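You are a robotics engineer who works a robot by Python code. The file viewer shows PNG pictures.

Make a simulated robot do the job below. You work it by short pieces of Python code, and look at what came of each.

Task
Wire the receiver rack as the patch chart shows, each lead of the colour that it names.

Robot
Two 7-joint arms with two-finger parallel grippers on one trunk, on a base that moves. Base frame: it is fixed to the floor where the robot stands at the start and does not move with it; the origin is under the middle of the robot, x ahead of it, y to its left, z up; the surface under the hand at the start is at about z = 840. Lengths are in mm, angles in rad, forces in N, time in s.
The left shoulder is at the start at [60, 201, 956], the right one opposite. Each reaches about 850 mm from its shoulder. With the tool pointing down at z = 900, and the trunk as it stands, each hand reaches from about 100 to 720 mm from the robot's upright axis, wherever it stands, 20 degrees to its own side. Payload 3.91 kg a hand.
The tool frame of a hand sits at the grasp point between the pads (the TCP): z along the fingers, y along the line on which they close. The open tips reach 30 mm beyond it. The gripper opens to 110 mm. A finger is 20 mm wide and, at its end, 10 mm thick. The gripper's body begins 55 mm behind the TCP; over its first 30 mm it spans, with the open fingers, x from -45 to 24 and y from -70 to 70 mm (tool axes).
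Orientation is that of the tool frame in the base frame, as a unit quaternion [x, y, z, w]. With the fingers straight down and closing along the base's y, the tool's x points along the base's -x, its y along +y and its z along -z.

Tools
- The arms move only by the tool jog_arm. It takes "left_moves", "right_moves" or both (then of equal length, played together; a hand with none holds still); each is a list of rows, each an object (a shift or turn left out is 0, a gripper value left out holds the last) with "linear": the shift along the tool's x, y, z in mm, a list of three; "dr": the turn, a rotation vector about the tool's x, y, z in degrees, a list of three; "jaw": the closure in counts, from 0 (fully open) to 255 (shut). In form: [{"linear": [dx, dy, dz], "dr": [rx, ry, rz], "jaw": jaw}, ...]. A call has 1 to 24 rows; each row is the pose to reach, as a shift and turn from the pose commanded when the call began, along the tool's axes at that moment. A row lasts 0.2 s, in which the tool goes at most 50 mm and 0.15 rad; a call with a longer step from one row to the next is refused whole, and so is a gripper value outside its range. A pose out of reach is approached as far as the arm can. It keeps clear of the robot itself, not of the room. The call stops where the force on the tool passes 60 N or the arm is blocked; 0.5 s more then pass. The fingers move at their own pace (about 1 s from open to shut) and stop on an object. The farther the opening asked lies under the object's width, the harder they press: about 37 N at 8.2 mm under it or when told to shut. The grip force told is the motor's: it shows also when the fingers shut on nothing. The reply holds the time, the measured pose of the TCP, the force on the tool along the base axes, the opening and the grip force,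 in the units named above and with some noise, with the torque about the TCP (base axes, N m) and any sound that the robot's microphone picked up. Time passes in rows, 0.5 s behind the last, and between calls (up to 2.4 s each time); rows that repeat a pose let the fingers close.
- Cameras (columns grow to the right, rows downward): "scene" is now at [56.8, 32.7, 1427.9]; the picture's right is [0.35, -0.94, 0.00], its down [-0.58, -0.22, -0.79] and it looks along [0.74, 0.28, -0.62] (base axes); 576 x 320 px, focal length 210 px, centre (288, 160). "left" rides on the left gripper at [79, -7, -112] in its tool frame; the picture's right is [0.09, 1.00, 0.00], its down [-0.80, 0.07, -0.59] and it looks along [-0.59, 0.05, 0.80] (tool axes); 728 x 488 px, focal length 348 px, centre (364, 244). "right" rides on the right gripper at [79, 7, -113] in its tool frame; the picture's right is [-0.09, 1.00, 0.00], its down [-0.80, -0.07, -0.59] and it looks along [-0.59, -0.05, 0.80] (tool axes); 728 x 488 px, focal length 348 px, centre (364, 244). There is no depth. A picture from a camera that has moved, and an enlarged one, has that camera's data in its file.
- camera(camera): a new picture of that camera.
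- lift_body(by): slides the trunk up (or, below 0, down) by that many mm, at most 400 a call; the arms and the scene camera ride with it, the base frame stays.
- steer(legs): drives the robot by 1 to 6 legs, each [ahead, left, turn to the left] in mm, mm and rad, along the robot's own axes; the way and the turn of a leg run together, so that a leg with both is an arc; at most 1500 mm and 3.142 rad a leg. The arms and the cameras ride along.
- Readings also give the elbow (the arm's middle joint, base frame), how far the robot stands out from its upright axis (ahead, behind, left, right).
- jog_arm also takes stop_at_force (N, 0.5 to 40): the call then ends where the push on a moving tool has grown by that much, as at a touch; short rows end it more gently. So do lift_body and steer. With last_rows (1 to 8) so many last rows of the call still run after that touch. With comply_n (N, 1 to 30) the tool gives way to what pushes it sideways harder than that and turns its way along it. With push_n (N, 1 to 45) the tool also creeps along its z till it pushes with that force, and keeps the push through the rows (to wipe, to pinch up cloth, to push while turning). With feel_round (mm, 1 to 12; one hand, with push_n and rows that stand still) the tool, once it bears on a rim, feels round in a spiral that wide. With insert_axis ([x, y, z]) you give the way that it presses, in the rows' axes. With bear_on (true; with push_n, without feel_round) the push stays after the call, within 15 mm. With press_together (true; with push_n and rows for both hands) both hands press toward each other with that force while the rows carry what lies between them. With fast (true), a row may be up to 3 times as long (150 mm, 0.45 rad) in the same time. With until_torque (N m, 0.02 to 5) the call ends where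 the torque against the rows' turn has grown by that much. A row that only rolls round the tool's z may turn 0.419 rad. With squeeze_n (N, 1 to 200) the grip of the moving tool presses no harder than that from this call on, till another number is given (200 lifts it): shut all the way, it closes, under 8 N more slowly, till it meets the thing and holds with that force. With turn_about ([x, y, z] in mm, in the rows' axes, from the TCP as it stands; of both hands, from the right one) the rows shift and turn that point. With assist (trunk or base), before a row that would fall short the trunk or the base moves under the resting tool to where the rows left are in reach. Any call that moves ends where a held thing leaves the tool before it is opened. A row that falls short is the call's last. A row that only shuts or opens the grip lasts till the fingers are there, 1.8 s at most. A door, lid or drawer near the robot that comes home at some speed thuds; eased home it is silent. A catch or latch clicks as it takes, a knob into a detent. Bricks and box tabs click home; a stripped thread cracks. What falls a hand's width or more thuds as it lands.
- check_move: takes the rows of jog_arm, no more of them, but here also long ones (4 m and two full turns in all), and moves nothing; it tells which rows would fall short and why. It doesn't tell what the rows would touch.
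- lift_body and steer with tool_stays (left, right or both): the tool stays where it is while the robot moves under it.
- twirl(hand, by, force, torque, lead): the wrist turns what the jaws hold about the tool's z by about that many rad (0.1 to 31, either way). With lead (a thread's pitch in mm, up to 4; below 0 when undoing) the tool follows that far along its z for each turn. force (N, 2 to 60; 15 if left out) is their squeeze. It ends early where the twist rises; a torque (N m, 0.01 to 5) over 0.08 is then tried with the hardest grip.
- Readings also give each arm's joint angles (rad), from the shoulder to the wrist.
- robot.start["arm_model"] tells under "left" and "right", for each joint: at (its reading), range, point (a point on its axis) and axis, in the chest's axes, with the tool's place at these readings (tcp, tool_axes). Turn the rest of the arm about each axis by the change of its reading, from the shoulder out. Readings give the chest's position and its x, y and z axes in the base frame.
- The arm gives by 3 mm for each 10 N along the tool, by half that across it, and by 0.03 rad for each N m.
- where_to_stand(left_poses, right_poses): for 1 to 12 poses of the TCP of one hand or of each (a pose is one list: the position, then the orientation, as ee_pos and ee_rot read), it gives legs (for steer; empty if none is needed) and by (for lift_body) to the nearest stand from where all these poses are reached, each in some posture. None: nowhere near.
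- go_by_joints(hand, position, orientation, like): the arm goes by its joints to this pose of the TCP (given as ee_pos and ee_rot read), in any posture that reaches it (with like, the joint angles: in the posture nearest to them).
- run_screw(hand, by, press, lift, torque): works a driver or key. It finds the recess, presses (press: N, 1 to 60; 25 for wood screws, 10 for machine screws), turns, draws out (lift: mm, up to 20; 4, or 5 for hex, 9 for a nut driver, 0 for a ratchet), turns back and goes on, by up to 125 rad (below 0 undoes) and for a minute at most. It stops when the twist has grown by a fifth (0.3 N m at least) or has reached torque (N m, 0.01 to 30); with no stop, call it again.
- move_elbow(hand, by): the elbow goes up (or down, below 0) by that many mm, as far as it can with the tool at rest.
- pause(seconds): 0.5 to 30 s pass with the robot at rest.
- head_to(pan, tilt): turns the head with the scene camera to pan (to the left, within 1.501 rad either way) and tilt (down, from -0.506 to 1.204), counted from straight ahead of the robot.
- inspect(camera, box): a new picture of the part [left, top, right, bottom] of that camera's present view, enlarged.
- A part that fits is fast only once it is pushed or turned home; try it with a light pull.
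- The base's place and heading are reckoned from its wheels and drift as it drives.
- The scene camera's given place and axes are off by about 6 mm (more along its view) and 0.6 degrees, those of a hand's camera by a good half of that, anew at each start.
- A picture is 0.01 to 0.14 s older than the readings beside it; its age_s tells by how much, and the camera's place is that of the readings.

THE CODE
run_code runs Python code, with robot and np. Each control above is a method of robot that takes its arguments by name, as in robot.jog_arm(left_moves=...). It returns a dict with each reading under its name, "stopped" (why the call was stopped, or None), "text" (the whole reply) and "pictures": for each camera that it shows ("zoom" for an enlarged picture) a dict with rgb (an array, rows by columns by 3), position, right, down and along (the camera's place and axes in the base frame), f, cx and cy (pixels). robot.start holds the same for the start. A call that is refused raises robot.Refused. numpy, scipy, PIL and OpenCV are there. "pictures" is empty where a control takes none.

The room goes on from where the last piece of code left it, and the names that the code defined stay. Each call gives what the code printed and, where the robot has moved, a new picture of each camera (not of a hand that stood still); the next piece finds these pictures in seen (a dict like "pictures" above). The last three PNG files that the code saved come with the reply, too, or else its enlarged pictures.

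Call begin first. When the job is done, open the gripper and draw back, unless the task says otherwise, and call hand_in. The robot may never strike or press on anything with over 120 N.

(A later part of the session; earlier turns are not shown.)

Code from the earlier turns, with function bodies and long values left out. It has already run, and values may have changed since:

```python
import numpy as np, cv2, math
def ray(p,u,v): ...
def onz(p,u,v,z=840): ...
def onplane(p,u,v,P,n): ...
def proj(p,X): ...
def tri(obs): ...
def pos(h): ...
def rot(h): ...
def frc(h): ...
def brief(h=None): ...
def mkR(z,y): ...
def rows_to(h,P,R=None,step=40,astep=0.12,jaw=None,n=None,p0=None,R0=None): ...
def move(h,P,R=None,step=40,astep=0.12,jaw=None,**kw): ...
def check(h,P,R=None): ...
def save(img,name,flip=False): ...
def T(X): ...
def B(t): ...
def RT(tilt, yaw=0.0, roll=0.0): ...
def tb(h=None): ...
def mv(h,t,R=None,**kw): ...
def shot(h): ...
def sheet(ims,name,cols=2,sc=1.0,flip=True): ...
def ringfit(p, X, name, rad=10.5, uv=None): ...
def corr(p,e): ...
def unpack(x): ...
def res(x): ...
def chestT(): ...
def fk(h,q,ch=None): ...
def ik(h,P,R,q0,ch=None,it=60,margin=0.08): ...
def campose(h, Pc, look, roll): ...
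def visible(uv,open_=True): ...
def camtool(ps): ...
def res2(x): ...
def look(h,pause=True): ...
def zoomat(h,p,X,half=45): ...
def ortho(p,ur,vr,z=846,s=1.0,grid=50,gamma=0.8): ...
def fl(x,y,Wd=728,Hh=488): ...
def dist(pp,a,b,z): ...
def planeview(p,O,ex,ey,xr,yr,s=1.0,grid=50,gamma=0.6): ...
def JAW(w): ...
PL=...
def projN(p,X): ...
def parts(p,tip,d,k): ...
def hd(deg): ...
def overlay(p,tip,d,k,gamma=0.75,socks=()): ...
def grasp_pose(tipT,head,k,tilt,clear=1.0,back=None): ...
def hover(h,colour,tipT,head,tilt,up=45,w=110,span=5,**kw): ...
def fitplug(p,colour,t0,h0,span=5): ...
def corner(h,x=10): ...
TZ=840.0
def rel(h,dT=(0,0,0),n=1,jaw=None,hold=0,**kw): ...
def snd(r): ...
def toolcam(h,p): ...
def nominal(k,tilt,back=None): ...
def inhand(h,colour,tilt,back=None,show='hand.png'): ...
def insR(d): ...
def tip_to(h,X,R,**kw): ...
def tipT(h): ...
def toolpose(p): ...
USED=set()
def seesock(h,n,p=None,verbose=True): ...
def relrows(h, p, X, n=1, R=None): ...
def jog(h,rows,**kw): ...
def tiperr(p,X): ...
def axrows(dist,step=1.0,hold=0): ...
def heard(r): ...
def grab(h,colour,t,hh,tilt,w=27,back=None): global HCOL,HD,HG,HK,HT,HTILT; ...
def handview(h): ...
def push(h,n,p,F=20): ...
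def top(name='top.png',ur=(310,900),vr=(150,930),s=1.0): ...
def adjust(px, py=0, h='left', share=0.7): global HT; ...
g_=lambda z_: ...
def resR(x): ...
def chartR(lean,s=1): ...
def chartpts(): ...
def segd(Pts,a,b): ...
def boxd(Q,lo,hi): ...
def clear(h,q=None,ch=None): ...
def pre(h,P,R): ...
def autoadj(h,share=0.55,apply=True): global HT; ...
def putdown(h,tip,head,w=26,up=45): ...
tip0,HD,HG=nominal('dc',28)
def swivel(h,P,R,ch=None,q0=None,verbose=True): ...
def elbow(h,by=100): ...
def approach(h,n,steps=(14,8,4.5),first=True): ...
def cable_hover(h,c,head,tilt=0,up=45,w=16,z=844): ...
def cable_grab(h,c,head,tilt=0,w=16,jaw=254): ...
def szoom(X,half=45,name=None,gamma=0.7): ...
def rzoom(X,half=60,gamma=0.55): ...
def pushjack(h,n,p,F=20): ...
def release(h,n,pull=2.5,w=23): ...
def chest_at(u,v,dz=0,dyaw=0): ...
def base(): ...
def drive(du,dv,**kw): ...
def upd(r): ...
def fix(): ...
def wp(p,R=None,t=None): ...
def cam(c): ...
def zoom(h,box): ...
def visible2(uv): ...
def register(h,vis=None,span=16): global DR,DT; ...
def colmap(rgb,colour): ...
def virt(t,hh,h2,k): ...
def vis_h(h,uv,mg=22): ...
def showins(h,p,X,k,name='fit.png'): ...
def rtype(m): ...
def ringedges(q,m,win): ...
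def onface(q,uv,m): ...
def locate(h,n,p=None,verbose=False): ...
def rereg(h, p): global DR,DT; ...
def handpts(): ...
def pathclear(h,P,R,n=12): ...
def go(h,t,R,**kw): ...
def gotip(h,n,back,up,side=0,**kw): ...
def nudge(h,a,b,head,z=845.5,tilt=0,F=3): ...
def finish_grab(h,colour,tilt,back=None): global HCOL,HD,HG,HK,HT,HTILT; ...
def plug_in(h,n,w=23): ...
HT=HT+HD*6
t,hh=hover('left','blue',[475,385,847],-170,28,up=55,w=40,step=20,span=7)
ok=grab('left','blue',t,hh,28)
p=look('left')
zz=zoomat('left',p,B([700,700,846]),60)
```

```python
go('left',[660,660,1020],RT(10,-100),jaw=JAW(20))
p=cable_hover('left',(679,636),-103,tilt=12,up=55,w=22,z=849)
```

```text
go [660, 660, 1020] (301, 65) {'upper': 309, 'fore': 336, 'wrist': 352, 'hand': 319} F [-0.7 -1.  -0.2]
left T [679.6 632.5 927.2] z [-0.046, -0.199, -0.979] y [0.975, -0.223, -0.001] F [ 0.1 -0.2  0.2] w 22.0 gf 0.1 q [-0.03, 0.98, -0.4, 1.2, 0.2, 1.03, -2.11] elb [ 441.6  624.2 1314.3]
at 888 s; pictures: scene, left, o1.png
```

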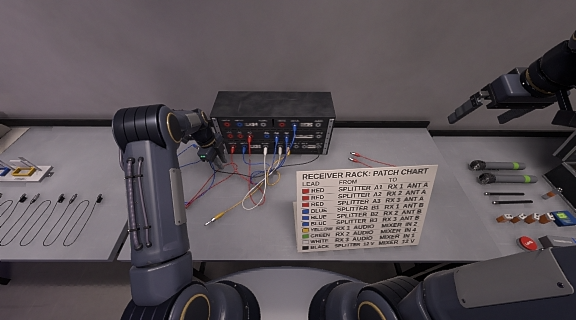

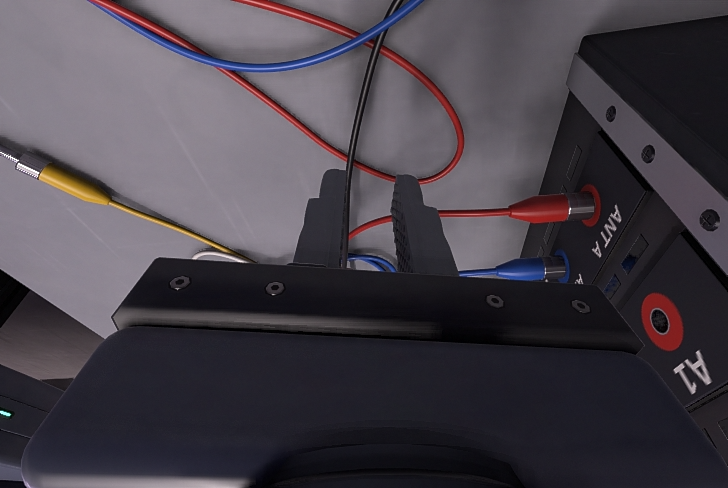

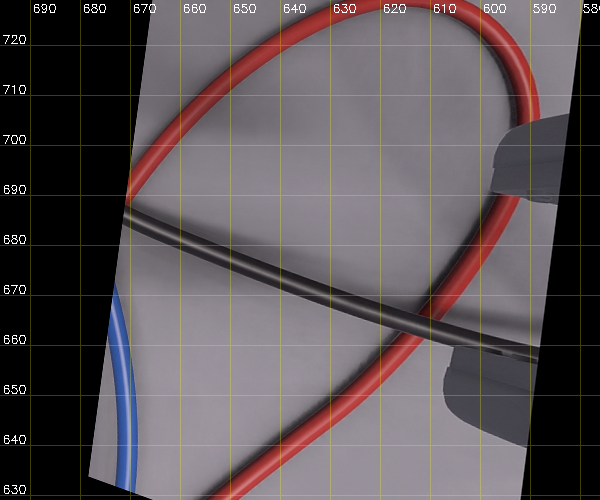

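```python
cable_grab('left',(677,652),-110,tilt=12,w=16)
def rview(X,half=45): return overlay(rzoom(X,half),None,None,None,0.55)
P,R=campose('right',B([470,150,1330]),B([680,700,880]),0); r=move('right',P,R); print(clear('right'),T(pos('right')))
go('left',[640,580,935],RT(12,-110),step=8,stop_at_force=2.5); i1=rview([700,700,870])
go('left',[590,540,1000],RT(12,-110),step=8,stop_at_force=2.5); i2=rview([680,680,880])
sheet([i1,i2],'z.png',2)
```

```text
stopped: stopped in row 9 (left hand): the force on the tool changed by as much as was asked; the commanded pose now lies on the row's line, as far along as the tool got
touch [675.7 651.7 840.8]
width 2.6 37.3
{'upper': 248, 'fore': 303, 'wrist': 250, 'hand': 147} [ 513.4  273.  1286.4]
go [640, 580, 935] (265, 42) {'upper': 285, 'fore': 266, 'wrist': 278, 'hand': 267} F [-0.1  0.2 -0.1]
go [590, 540, 1000] (198, 73) {'upper': 313, 'fore': 241, 'wrist': 217, 'hand': 198} F [-0.6 -0.2  0.6]
at 905 s; pictures: scene, right, left, z.png
```

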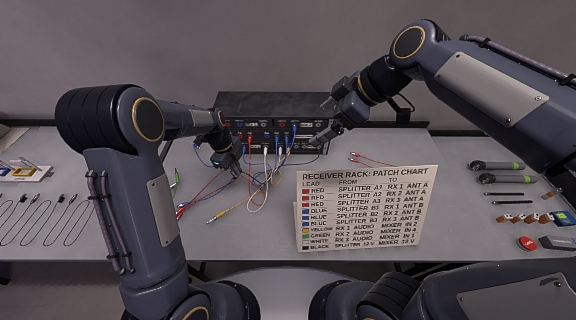

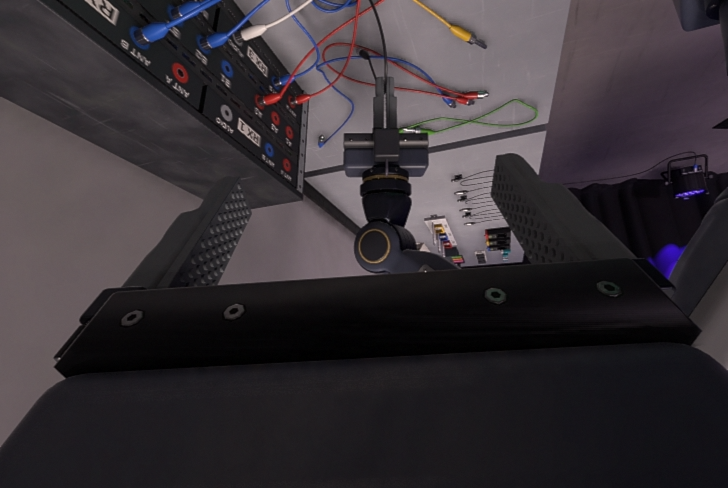

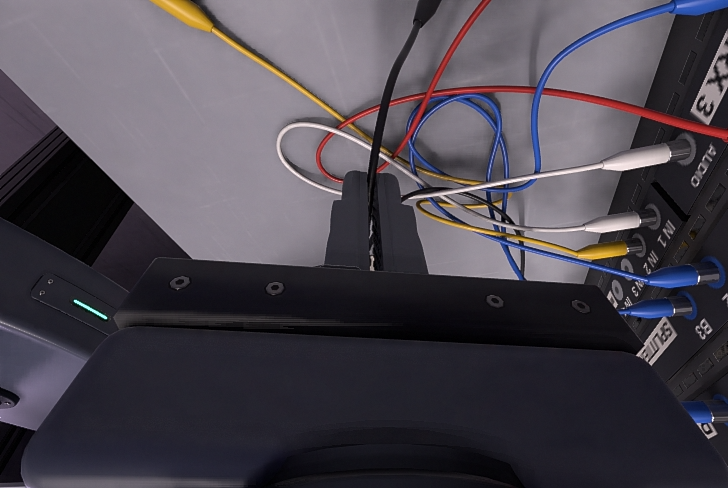

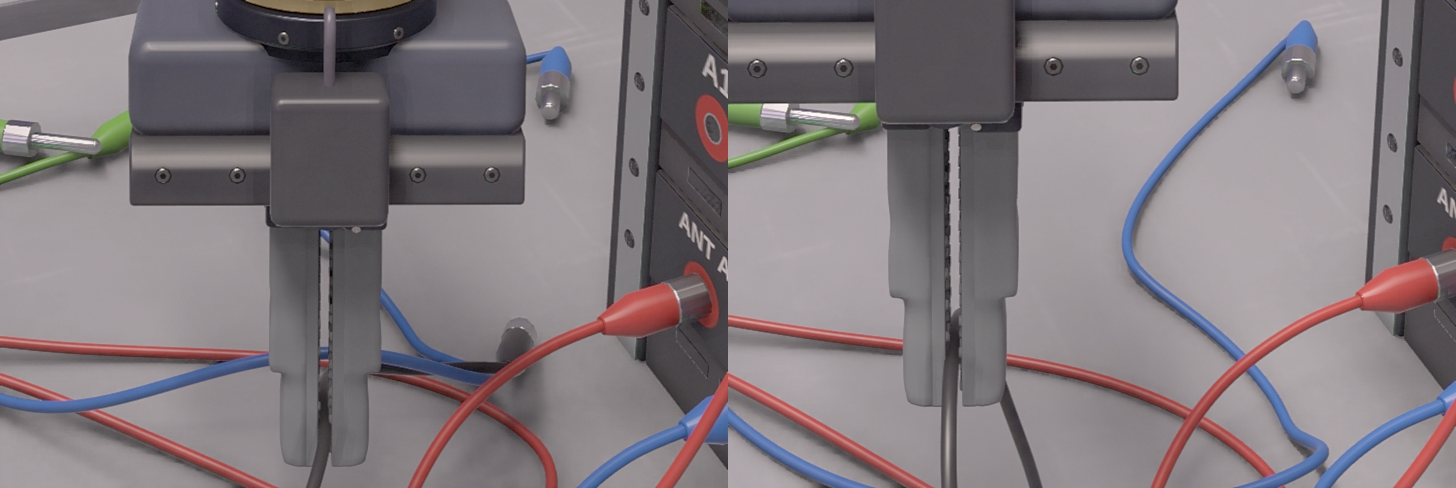

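```python
go('left',[560,520,1075],RT(12,-130),step=10,stop_at_force=2.5)
r=mv('right',[520,60,1320],rot('right'))
go('left',[450,440,1075],RT(5,-160),step=10,stop_at_force=2.5); r=upd(robot.pause(seconds=2))
zs=szoom([480,460,930],55,'z.png')
```

```text
go [560, 520, 1075] (156, 127) {'upper': 324, 'fore': 247, 'wrist': 206, 'hand': 155} F [ 0.2 -0.3 -0.8]
go [450, 440, 1075] (63, 160) {'upper': 324, 'fore': 165, 'wrist': 116, 'hand': 63} F [ 0.3 -0.5  0.5]
at 919 s; pictures: scene, right, left, z.png
```

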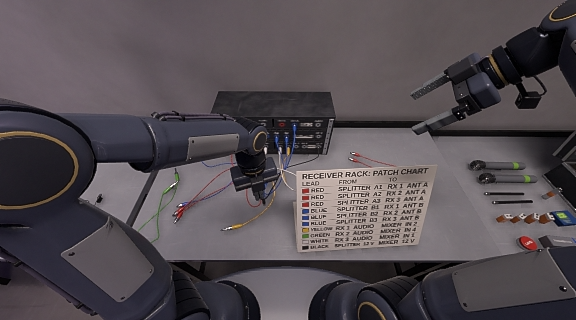

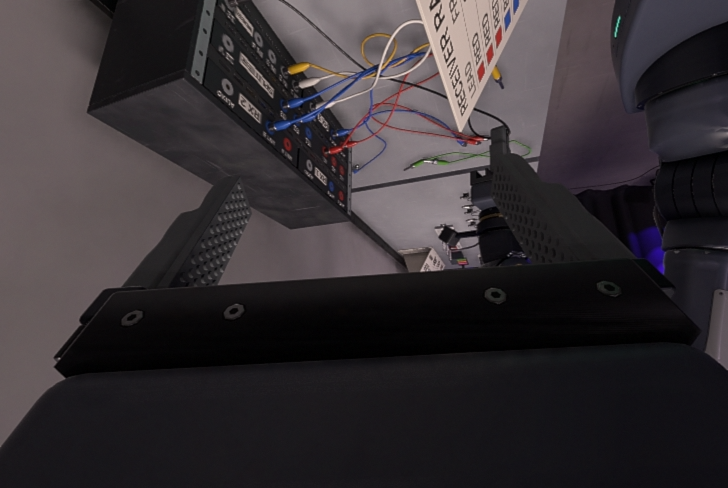

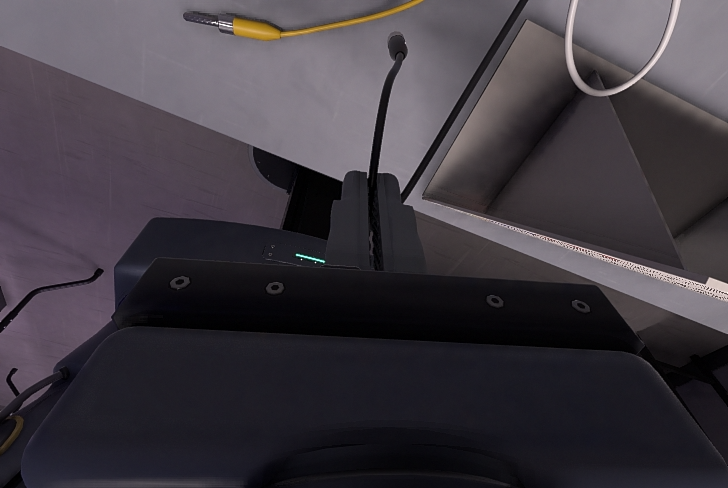

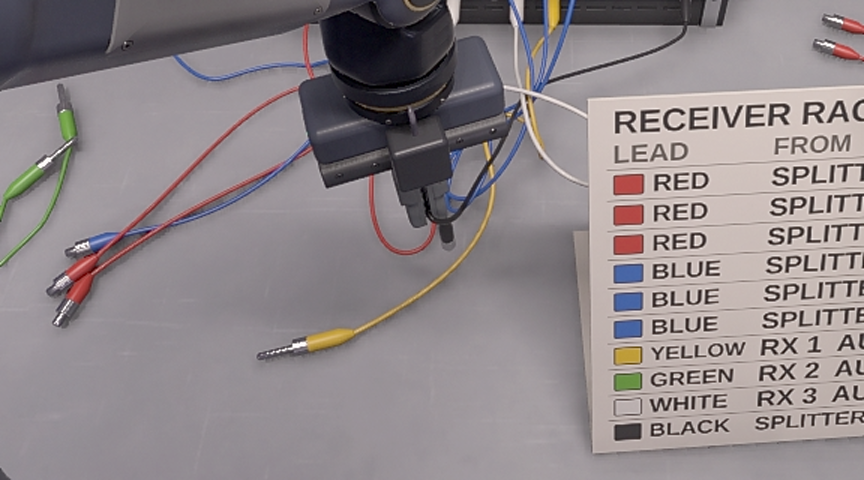

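```python
pl=look('left',False)
Xb,e_=tri([(pl,397,40),(zs,447/1.5,246/1.5)]); print(T(Xb),e_,rot('left').inv().apply(Xb-pos('left')))
go('left',[530,520,1060],RT(5,-110),step=10,stop_at_force=2.5)
go('left',[520,610,1050],RT(5,-55),step=10,stop_at_force=2.5); r=upd(robot.pause(seconds=1.5))
zs=szoom([520,600,900],50,'z.png')
```

```text
[487.4 443.9 911.1] [7.150860070733219, 7.150860070733019] [ 49.6  10.8 159.9]
go [530, 520, 1060] (64, 195) {'upper': 324, 'fore': 216, 'wrist': 179, 'hand': 146} F [-0.9  0.2  0. ]
stopped: stopped in row 10 (left hand): the force on the tool changed by as much as was asked; the commanded pose now lies on the row's line, as far along as the tool got
go [520, 610, 1050] (147, 195) {'upper': 324, 'fore': 278, 'wrist': 252, 'hand': 205} F [ 1.6 -2.  -1.3]
Traceback (most recent call last):
  File "code116", line 5, in <module>
    go('left',[520,610,1050],RT(5,-55),step=10,stop_at_force=2.5); r=upd(robot.pause(seconds=1.5))
    ~~^^^^^^^^^^^^^^^^^^^^^^^^^^^^^^^^^^^^^^^^^^^^^^^^^^^^^^^^^^^
  File "code102", line 20, in go
    if r['stopped']: raise RuntimeError('stopped')
                     ^^^^^^^^^^^^^^^^^^^^^^^^^^^^^
RuntimeError: stopped
at 928 s; pictures: scene, left
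```

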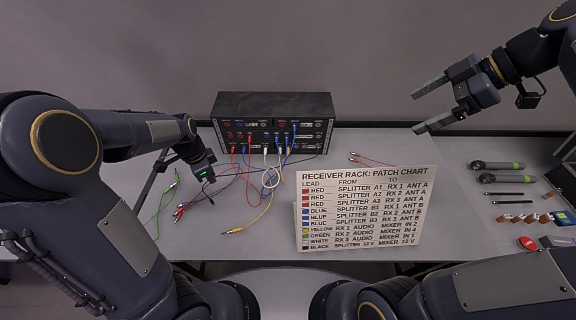

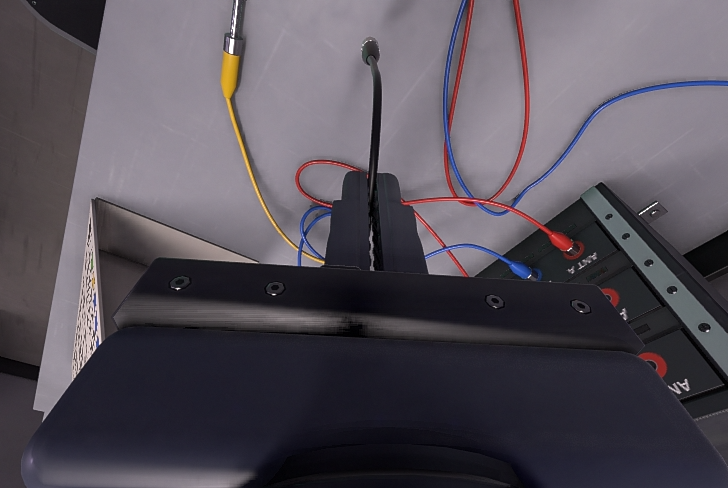

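```python
tb('left'); print(T(pos('left')+rot('left').apply([50,3,160])))
Rn=rot('left'); t0_=T(pos('left'))
go('left',t0_+[5,-8,-55],Rn,step=8,stop_at_force=3)
go('left',t0_+[45,-55,-100],Rn,step=8,stop_at_force=3); i1=look('left')
sheet([i1['rgb'][:300]],'z.png',1)
```

```text
left T [ 522.3  603.8 1049.4] z [0.043, -0.078, -0.996] y [0.861, 0.508, -0.002] F [ 1.6 -2.  -1.3] w 2.6 gf 36.8 q [-0.6, 0.4, -0.77, 1.92, 0.02, 0.85, -1.18] elb [ 269.4  602.1 1450.2]
STOPPED stopped in row 10 (left hand): the force on the tool changed by as much as was asked; the commanded pose now lies on the row's line, as far along as the tool got
[506.5 635.7 885.6]
go [527.0, 596.0, 994.0] (202, 194) {'upper': 324, 'fore': 249, 'wrist': 235, 'hand': 200} F [0.2 0.1 0.3]
go [567.0, 549.0, 949.0] (164, 154) {'upper': 300, 'fore': 198, 'wrist': 195, 'hand': 161} F [-0.7 -0.3  1.5]
at 935 s; pictures: scene, left, z.png
```

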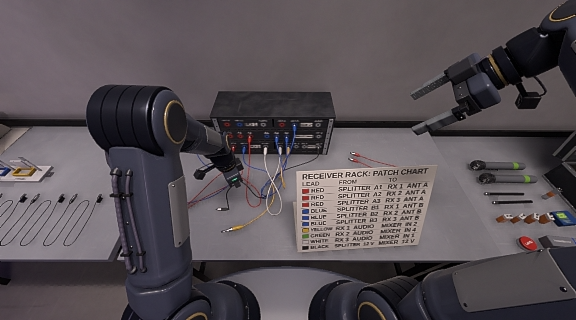

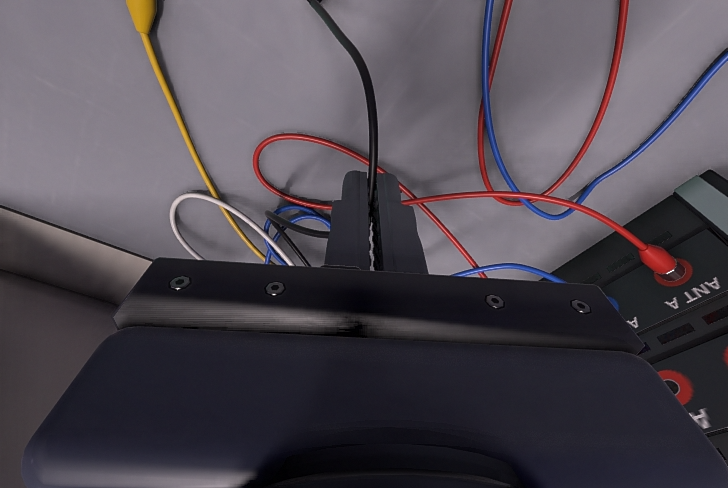

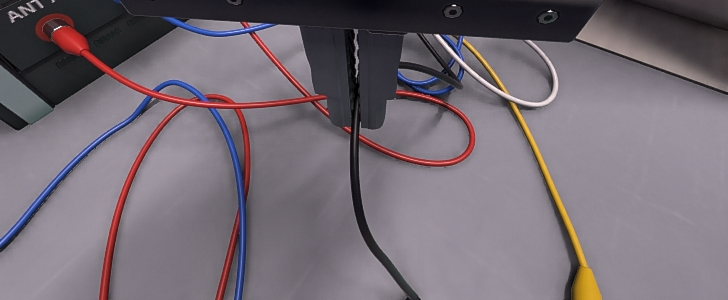

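```python
go('left',[580,535,905],Rn,step=8,stop_at_force=3)
r=rel('left',jaw=JAW(16),hold=2); snd(r); r=rel('left',(0,0,70),n=5); snd(r)
go('left',[480,520,1170],RT(-3,0),jaw=0); p=look('left')
save(ortho(p,(380,780),(280,760),z=846,s=0.5,grid=50),'o1.png')
zs=szoom([740,400,930],42,'z.png')
```

```text
go [580, 535, 905] (163, 141) {'upper': 274, 'fore': 181, 'wrist': 189, 'hand': 162} F [ 0.9 -0.5  0.3]
go [480, 520, 1170] (133, 141) {'upper': 324, 'fore': 283, 'wrist': 234, 'hand': 157} F [ 0.4 -0.4 -0.4]
at 943 s; pictures: scene, left, o1.png, z.png
```

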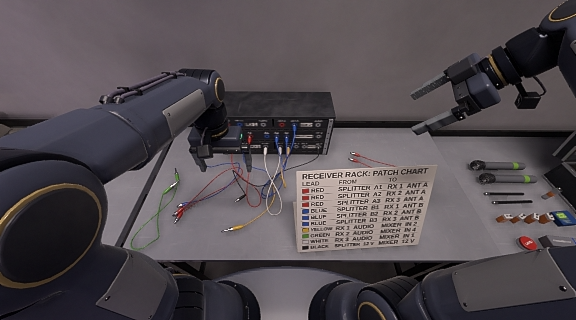

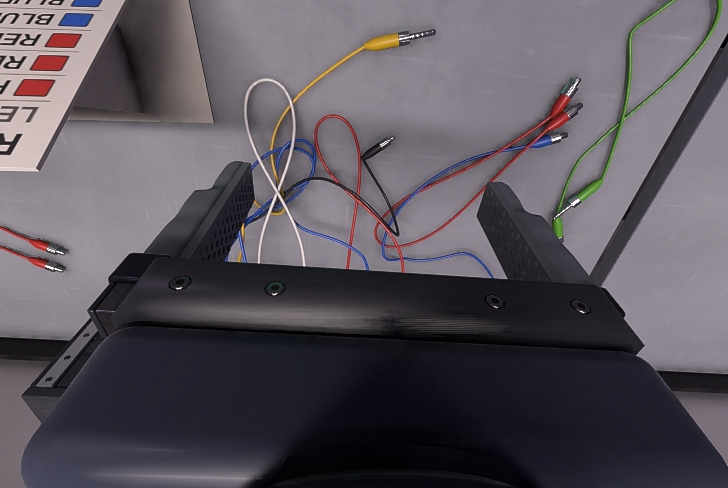

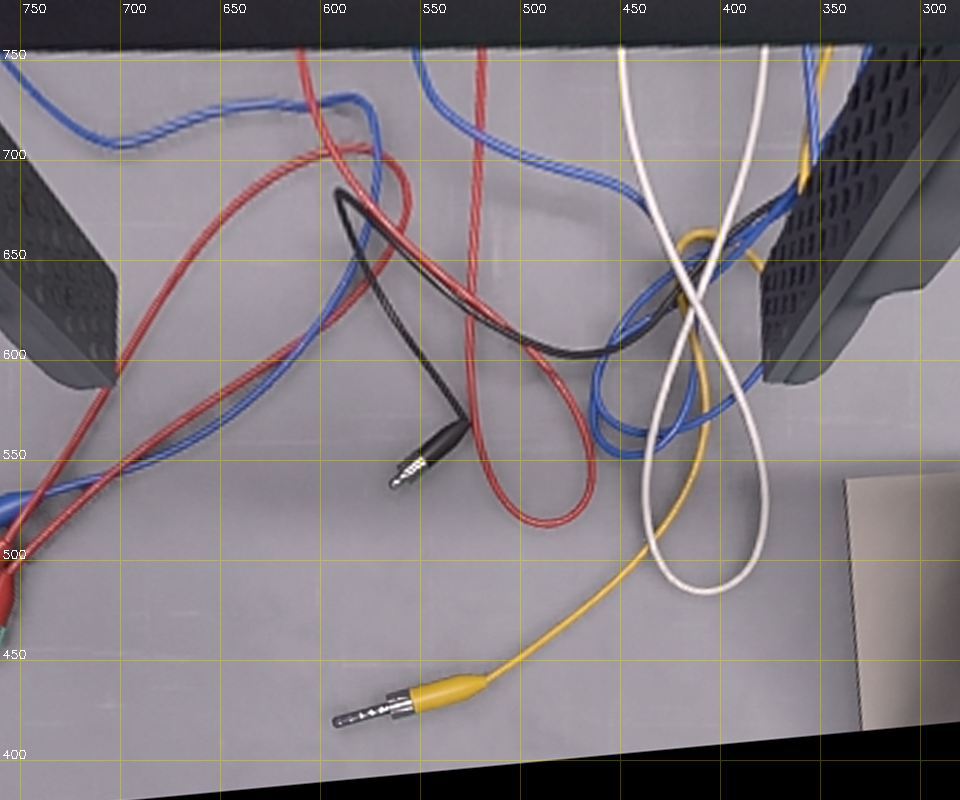

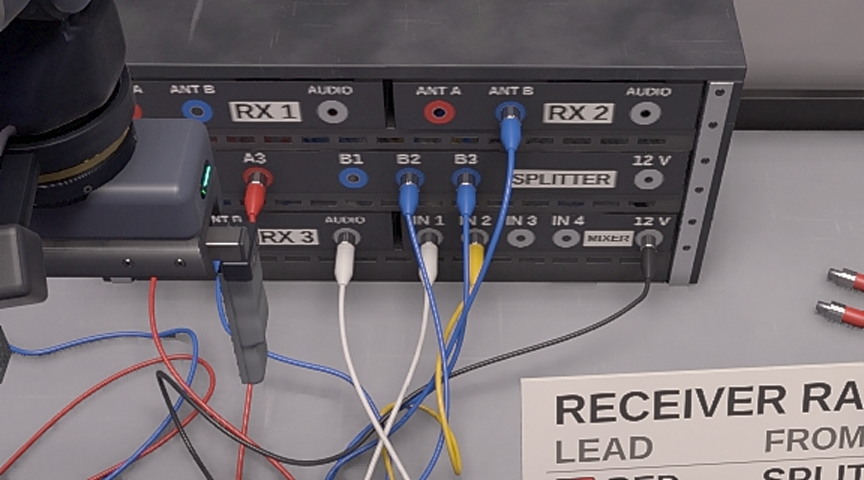

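```python
go('left',[560,540,1080],RT(10,70)); go('left',[570,520,1010],RT(22,128),jaw=JAW(40))
t,hh=hover('left','black',[537,565,846],130,28,up=55,w=40,step=20); print(clear('left'))
```

```text
go [560, 540, 1080] (117, 177) {'upper': 292, 'fore': 205, 'wrist': 180, 'hand': 115} F [-0.4 -0.6 -0.1]
go [570, 520, 1010] (89, 112) {'upper': 176, 'fore': 108, 'wrist': 144, 'hand': 120} F [ 0.  -1.1  0.4]
plug [540.7 566.8 846. ] 124.2
left T [563.1 534.  927.8] z [-0.299, 0.36, -0.884] y [-0.77, -0.638, 0.001] F [0.9 0.3 0.5] w 39.7 gf 0.0 q [-0.9, 1.53, -1.33, 1.51, 0.7, 1.29, 1.94] elb [ 373.9  324.9 1237.3]
{'upper': 118, 'fore': 45, 'wrist': 140, 'hand': 141}
at 950 s; pictures: scene, left, fit.png
```

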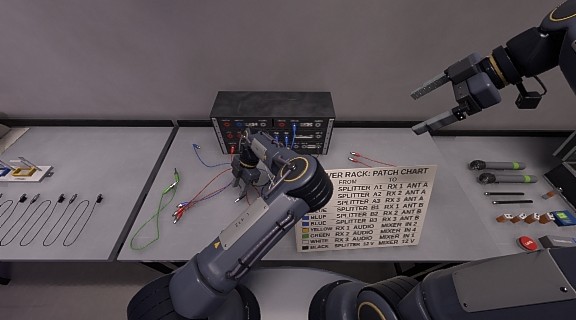

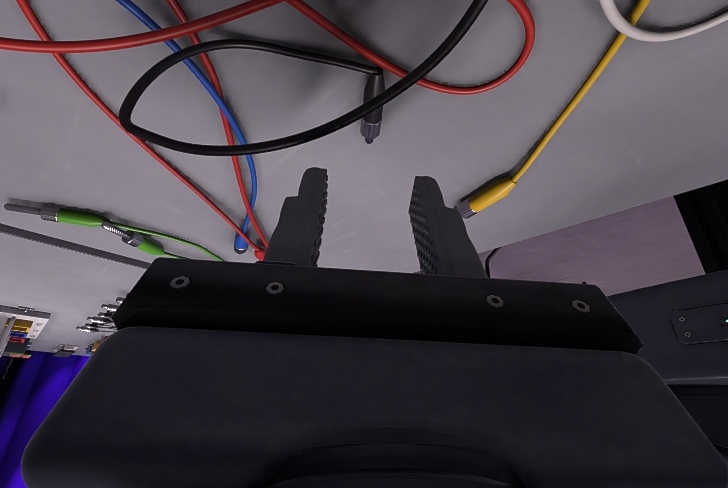

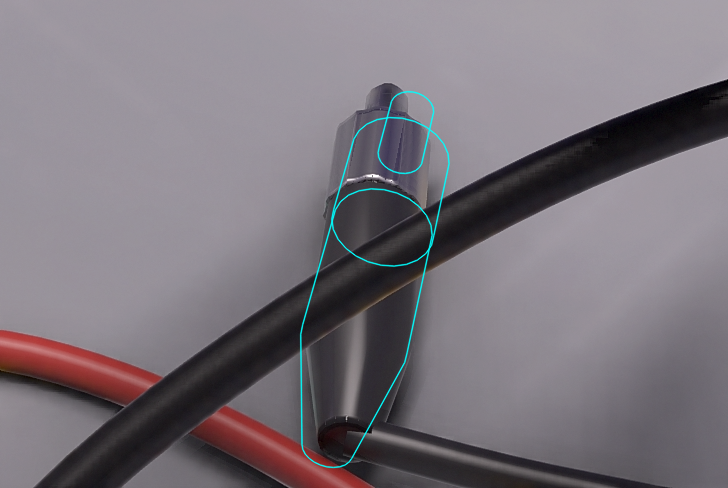

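```python
zz=zoomat('left',look('left',False),B([537,565,847])-hd(130)*25.5,50)
def manual(zz,tipxy,endxy,k):
    zc=TZ+PL[k]['rc']; a=onz(zz,*fl(*tipxy),zc); b=onz(zz,*fl(*endxy),zc); d=T(a-b); print('len',np.linalg.norm(d))
    return T(a),math.degrees(math.atan2(d[1],d[0]))
t,hh=manual(zz,(386,96),(345,441),'dc'); print(t,hh); save(overlay(zz,B(t),hd(hh),'dc'),'fit.png',True)
elbow('left',200)
pre('left',*grasp_pose(t,hh,'dc',28))
```

```text
len 49.85205030350244
[537.6 565.  846. ] 130.11348332374567
elbow [ 413.4  490.6 1343.6] [-0.52, 1.05, -0.48, 1.51, -0.24, 1.13, 2.62] {'upper': 229, 'fore': 121, 'wrist': 139, 'hand': 140} None
pre True [-0.46, 1.18, -0.47, 1.47, -0.23, 1.04, 2.65] {'upper': 192, 'fore': 110, 'wrist': 150, 'hand': 163}
at 952 s; pictures: scene, fit.png
```

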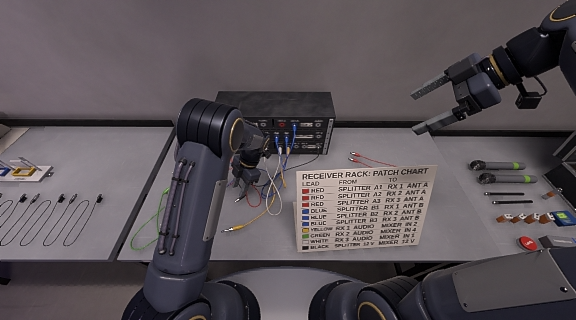

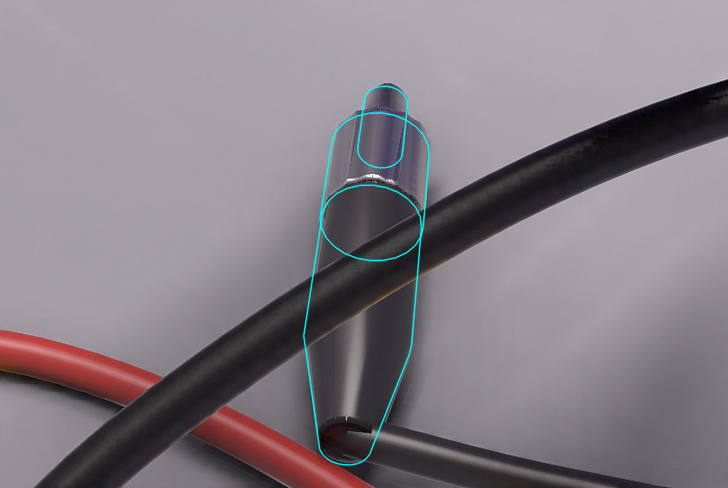

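```python
ok=grab('left','black',t+T(hd(hh-90))*1.2,hh,28,w=20); print(ok)
if ok:
    go('left',[570,520,1000],RT(28,70),step=12,astep=0.1,stop_at_force=2.5)
    go('left',[620,460,1050],RT(28,10),step=12,astep=0.1,stop_at_force=2.5)
    elbow('left'); save(handview('left'),'hand2.png',True)
```

```text
stopped: stopped in row 6 (left hand): the force on the tool changed by as much as was asked; the commanded pose now lies on the row's line, as far along as the tool got
touch at [561.8 539.2 839.8] aim [560.7 539.4 840. ]
width 10.1
width 10.1 F [-0.7  0.   0.4]
True
go [570, 520, 1000] (48, 101) {'upper': 296, 'fore': 84, 'wrist': 88, 'hand': 47} F [-0.5 -1.  -0.7]
go [620, 460, 1050] (29, 135) {'upper': 325, 'fore': 128, 'wrist': 108, 'hand': 73} F [ 0.4  0.3 -0.1]
elbow [ 312.6  548.8 1436.1] [-0.68, 0.61, -0.38, 1.84, -0.72, 0.52, 1.07] {'upper': 323, 'fore': 127, 'wrist': 107, 'hand': 73} None
at 968 s; pictures: scene, left, hand.png, hand2.png
```

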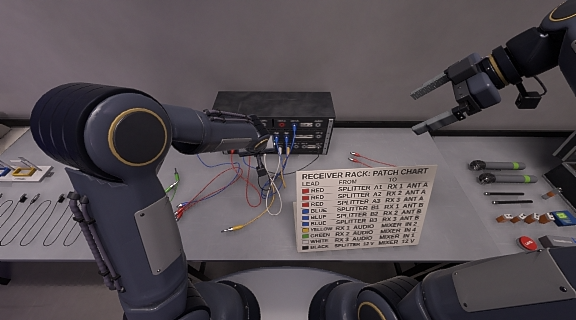

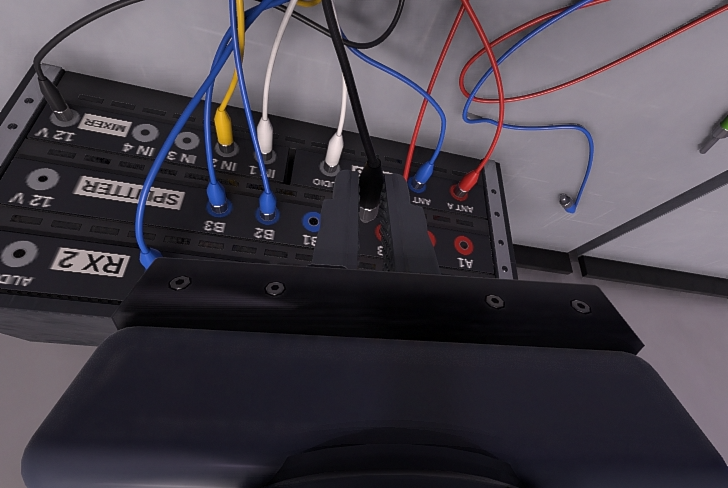

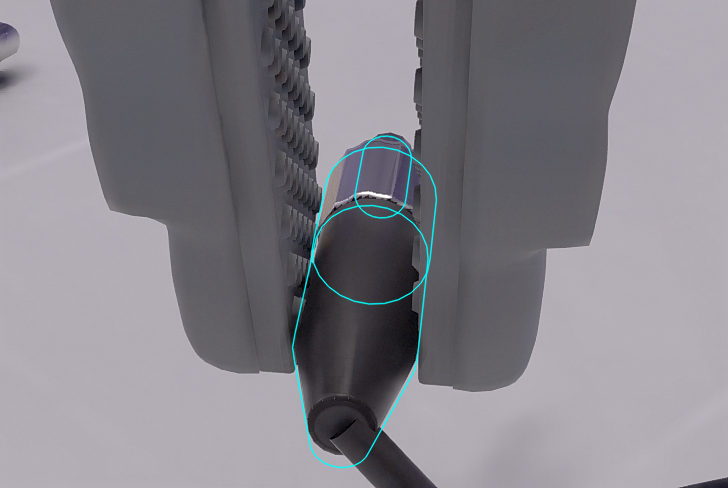

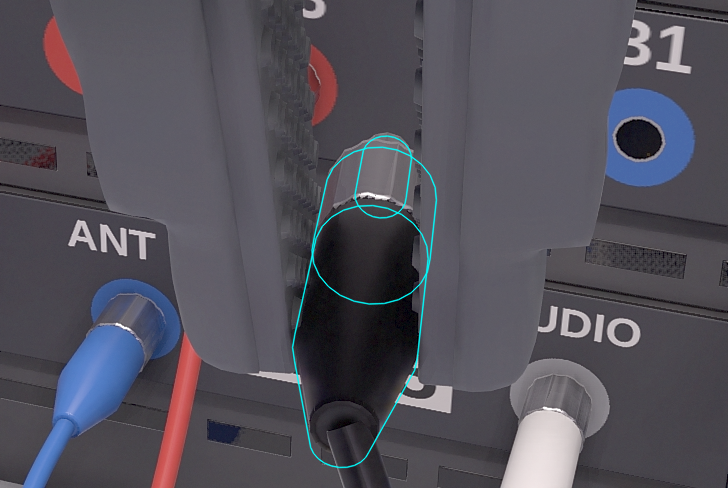

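```python
import inspect as _i
print(tb('left'), tb('right'), base())
print(HK,HT,HD)
```

```text
left T [ 618.5  459.4 1050.2] z [0.462, 0.073, -0.884] y [-0.168, 0.986, -0.006] F [-0.1 -0.2 -0.3] w 10.1 gf 36.9 q [-0.68, 0.61, -0.38, 1.84, -0.72, 0.52, 1.07] elb [ 312.6  548.8 1436.1]
right T [ 521.4   58.6 1318.3] z [0.216, 0.548, -0.808] y [-0.954, 0.293, -0.057] F [ 0.3 -0.2 -1.2] w 109.4 gf 0.1 q [-0.25, 0.05, -0.55, 1.31, 0.32, 1.64, -1.58] elb [ 182.5   48.3 1450.8]
None None [101.5 365.3   0.2]
dc [-23.3   0.4  40.9] [-0.9  0.   0.5]
at 968 s; pictures: none, as the robot has not moved
```

```python
adjust(-5,0)
save(look('right')['rgb'],'r.png'); save(look('scene')['rgb'],'s.png')
```

```text
HT [-24.1   0.4  41.1] along 0.8 up 0.2
at 969 s; pictures: scene, hand.png, r.png, s.png
```

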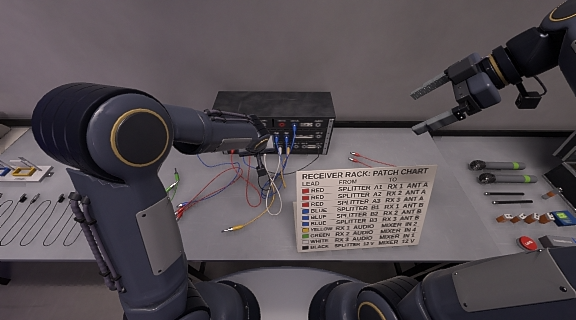

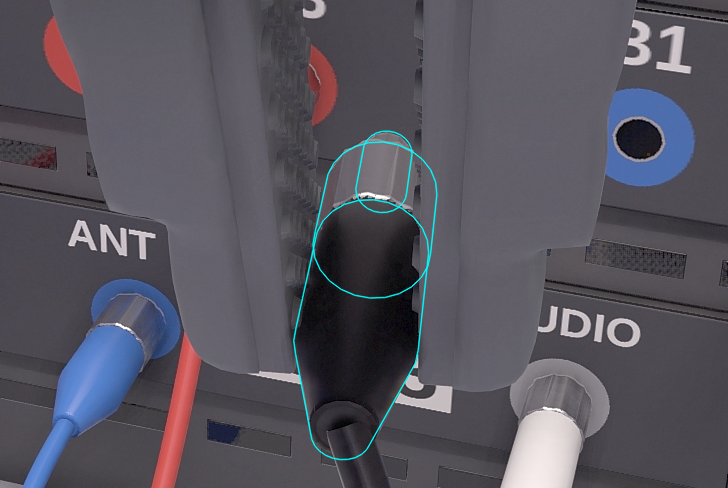

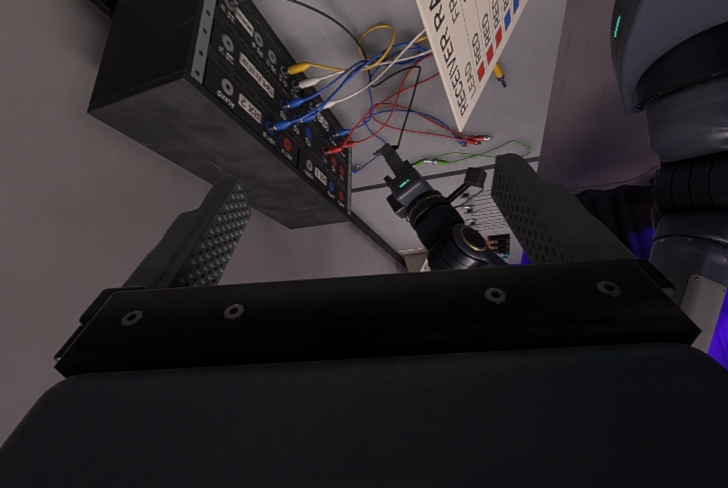

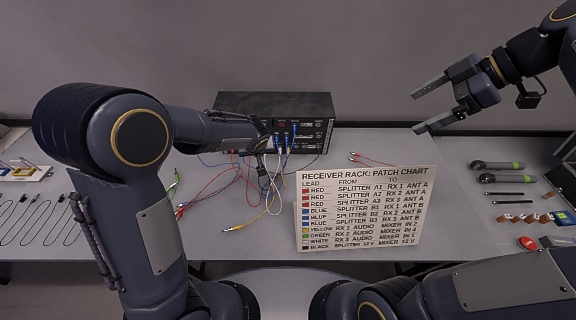

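```python
R=insR(HD)
go('left',(680,380,1050),R,stop_at_force=2.5)
elbow('left',60)
save(look('right')['rgb'],'r.png')
```

```text
go [680, 380, 1050] (37, 79) {'upper': 289, 'fore': 116, 'wrist': 105, 'hand': 39} F [-0.5 -0.8  0.3]
elbow [ 361.1  514.2 1405.4] [-0.61, 0.8, -0.22, 1.52, -0.64, 0.61, 0.88] {'upper': 289, 'fore': 116, 'wrist': 105, 'hand': 39} None
at 975 s; pictures: scene, left, r.png
```

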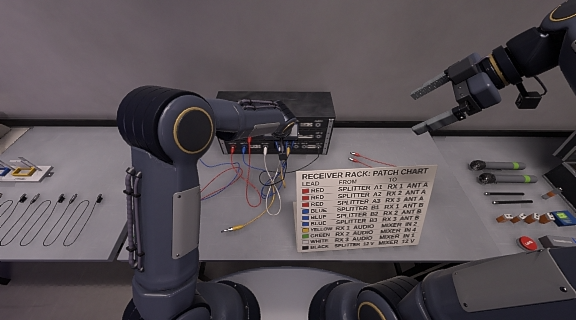

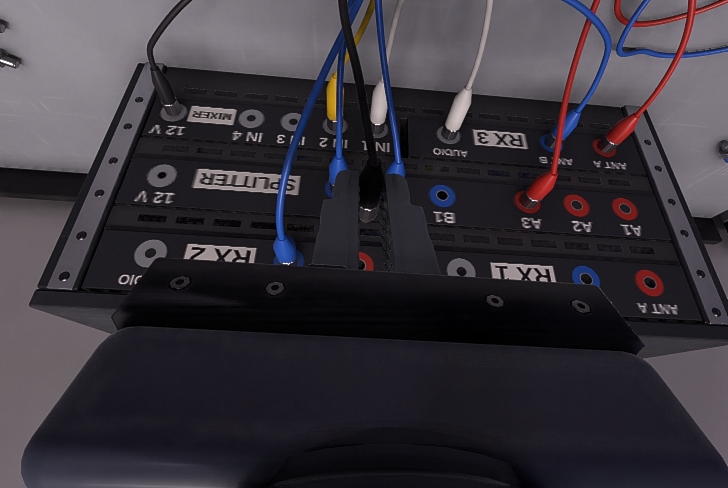

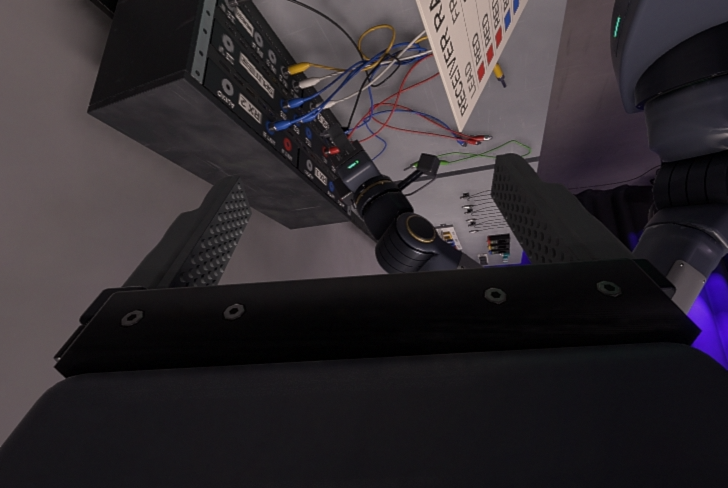

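```python
go('left',(680,310,1065),R,stop_at_force=2.5)
elbow('left',60)
go('left',(685,265,1060),R,stop_at_force=2.5)
elbow('left',60)
save(look('right')['rgb'],'r.png')
```

```text
go [680, 310, 1065] (37, 78) {'upper': 271, 'fore': 120, 'wrist': 103, 'hand': 38} F [ 0.7 -0.5  0. ]
elbow [ 361.2  480.1 1390.1] [-0.71, 0.89, -0.19, 1.36, -0.6, 0.74, 0.93] {'upper': 271, 'fore': 120, 'wrist': 102, 'hand': 38} None
go [685, 265, 1060] (38, 74) {'upper': 246, 'fore': 117, 'wrist': 102, 'hand': 38} F [-0.   0.4 -0.4]
elbow [ 371.8  448.3 1372.7] [-0.75, 1.0, -0.18, 1.22, -0.58, 0.81, 0.95] {'upper': 245, 'fore': 118, 'wrist': 102, 'hand': 39} None
at 982 s; pictures: scene, left, r.png
```

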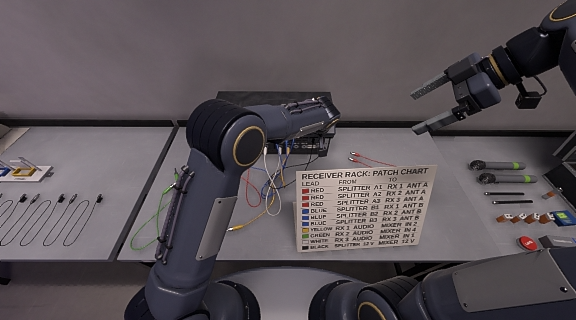

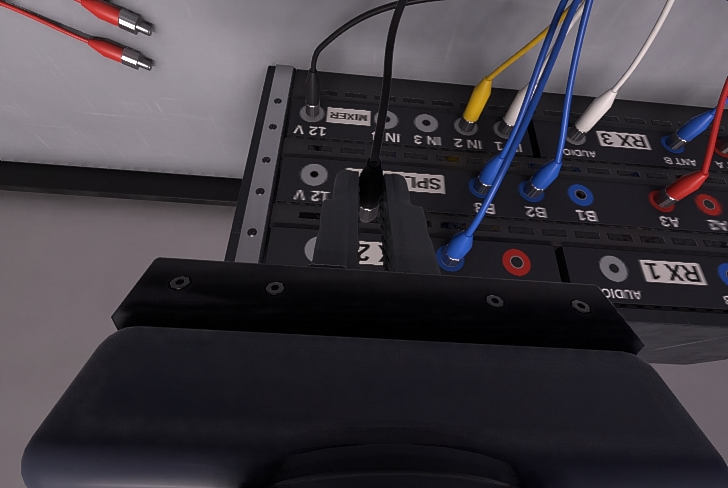

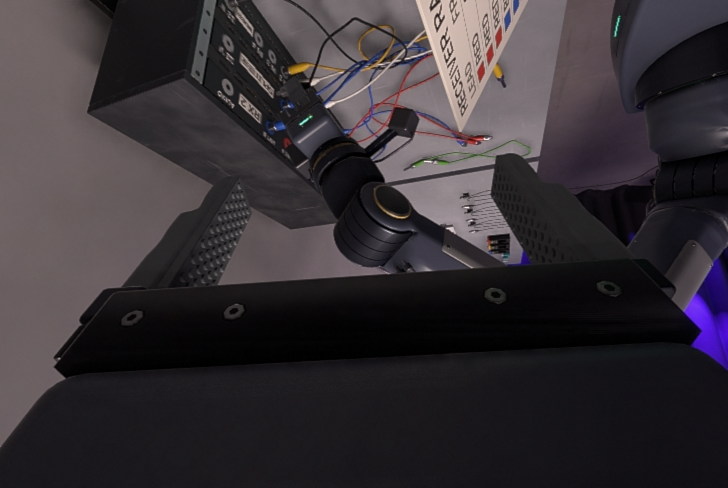

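```python
go('left',(690,229,1050),R,stop_at_force=2.5)
gotip('left','S12',38,25,stop_at_force=3)
elbow('left',40)
save(handview('left'),'hand.png',True)
```

```text
go [690, 229, 1050] (36, 69) {'upper': 221, 'fore': 111, 'wrist': 100, 'hand': 37} F [0.5 1.2 0.4]
go [706.0, 227.0, 1012.0] (36, 53) {'upper': 196, 'fore': 88, 'wrist': 95, 'hand': 43} F [ 0.1 -0.  -0.6]
elbow [ 390.4  414.5 1328. ] [-0.74, 1.18, -0.18, 1.05, -0.57, 0.79, 0.97] {'upper': 195, 'fore': 89, 'wrist': 96, 'hand': 43} None
at 987 s; pictures: scene, left, hand.png
```

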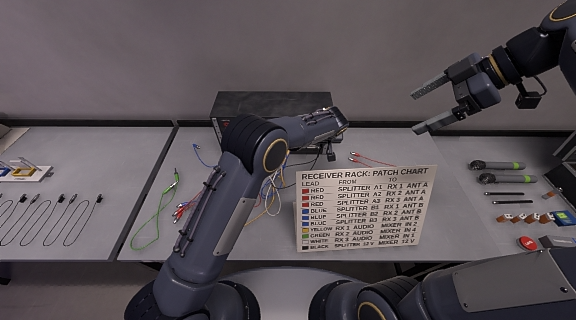

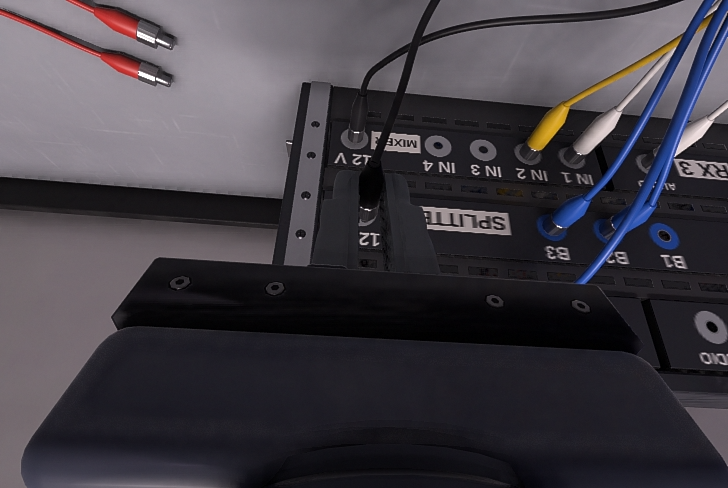

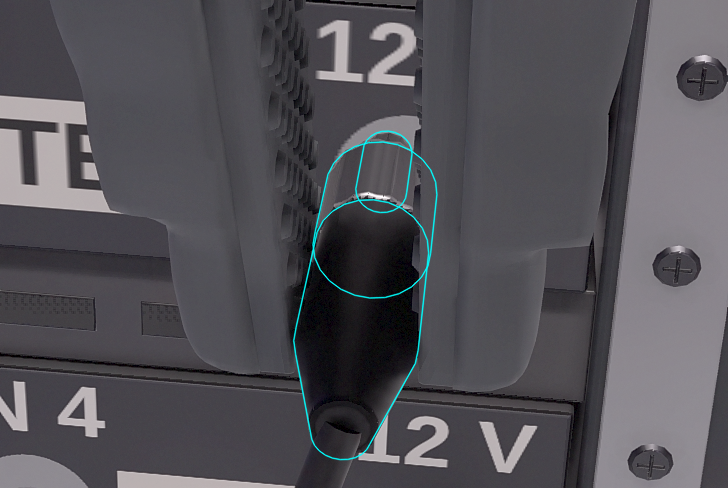

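```python
print(plug_in('left','S12',w=21)); print(USED)
```

```text
{'upper': 167, 'fore': 75, 'wrist': 97, 'hand': 70}
[-4.5  0.3 -0.2] [ 0.  -0.2  0. ]
SOUND ['heard: snap']
stopped: stopped in row 18 (left hand): the force on the tool changed by as much as was asked; the commanded pose now lies on the row's line, as far along as the tool got
after push [ 6.4 -0.2  0.1] [-0.   0.4  0.2] F [-5.  -0.2  2.7] heard snap
pull test [ 6.4 -0.1  0.1] F [ 5.1 -0.3  0.6]
True
{'R3U', 'IN1', 'M12', 'S12', 'R2B', 'B3', 'A3', 'IN2', 'R3A', 'B2', 'R3B'}
at 1003 s; pictures: scene, left, in.png
```

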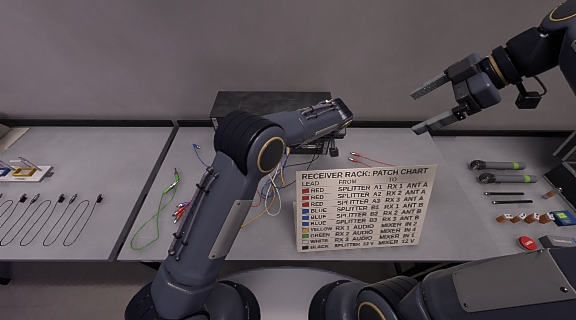

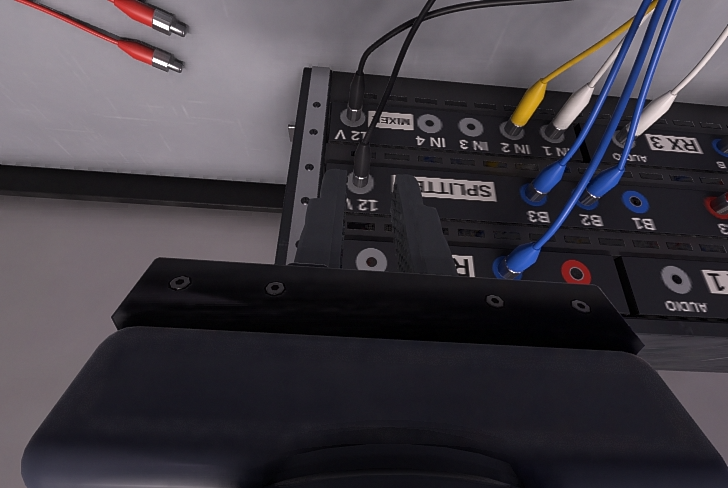

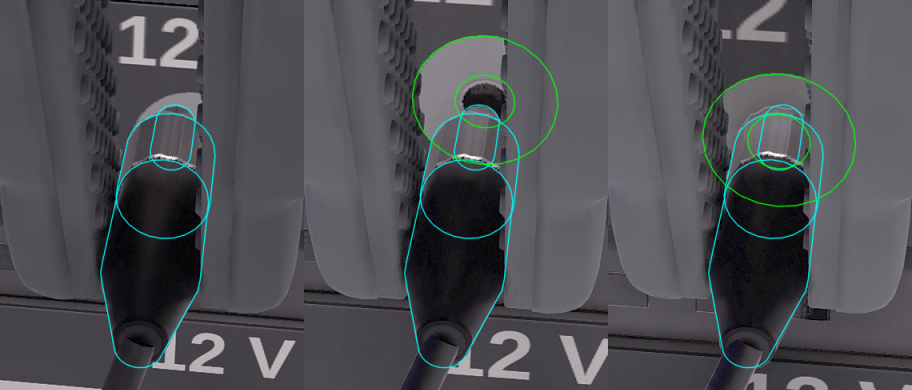

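```python
print(PL)
go('left',(690,260,1090),RT(28,0))
go('left',(660,460,1110),RT(25,0))
go('left',(620,720,1080),RT(15,-10),jaw=JAW(60))
p=look('left')
save(ortho(p,(340,860),(480,960),TZ+5,2,True),'o.png')
```

```text
{'coax': {'pin': 10, 'rp': 4.2, 'col': 12, 'rc': 7, 'cyl': 12.5, 'rb': 6.8, 'tap': 12.5, 're': 2.8, 'back': 23.5}, 'dc': {'pin': 9.5, 'rp': 2.75, 'col': 11.5, 'rc': 6.0, 'cyl': 16.5, 'rb': 5.8, 'tap': 13, 're': 2.6, 'back': 25}, 'jack': {'pin': 29.5, 'rp': 3.2, 'col': 12, 'rc': 7, 'cyl': 25, 'rb': 6.7, 'tap': 13, 're': 2.8, 'back': 26}}
go [690, 260, 1090] (40, 63) {'upper': 252, 'fore': 144, 'wrist': 122, 'hand': 55} F [-0.2  0.9 -0.2]
go [660, 460, 1110] (58, 69) {'upper': 323, 'fore': 196, 'wrist': 168, 'hand': 114} F [ 0.6 -1.  -1.1]
go [620, 720, 1080] (116, 104) {'upper': 325, 'fore': 392, 'wrist': 376, 'hand': 345} F [-0.4 -0.3 -0.4]
at 1009 s; pictures: scene, left, o.png
```

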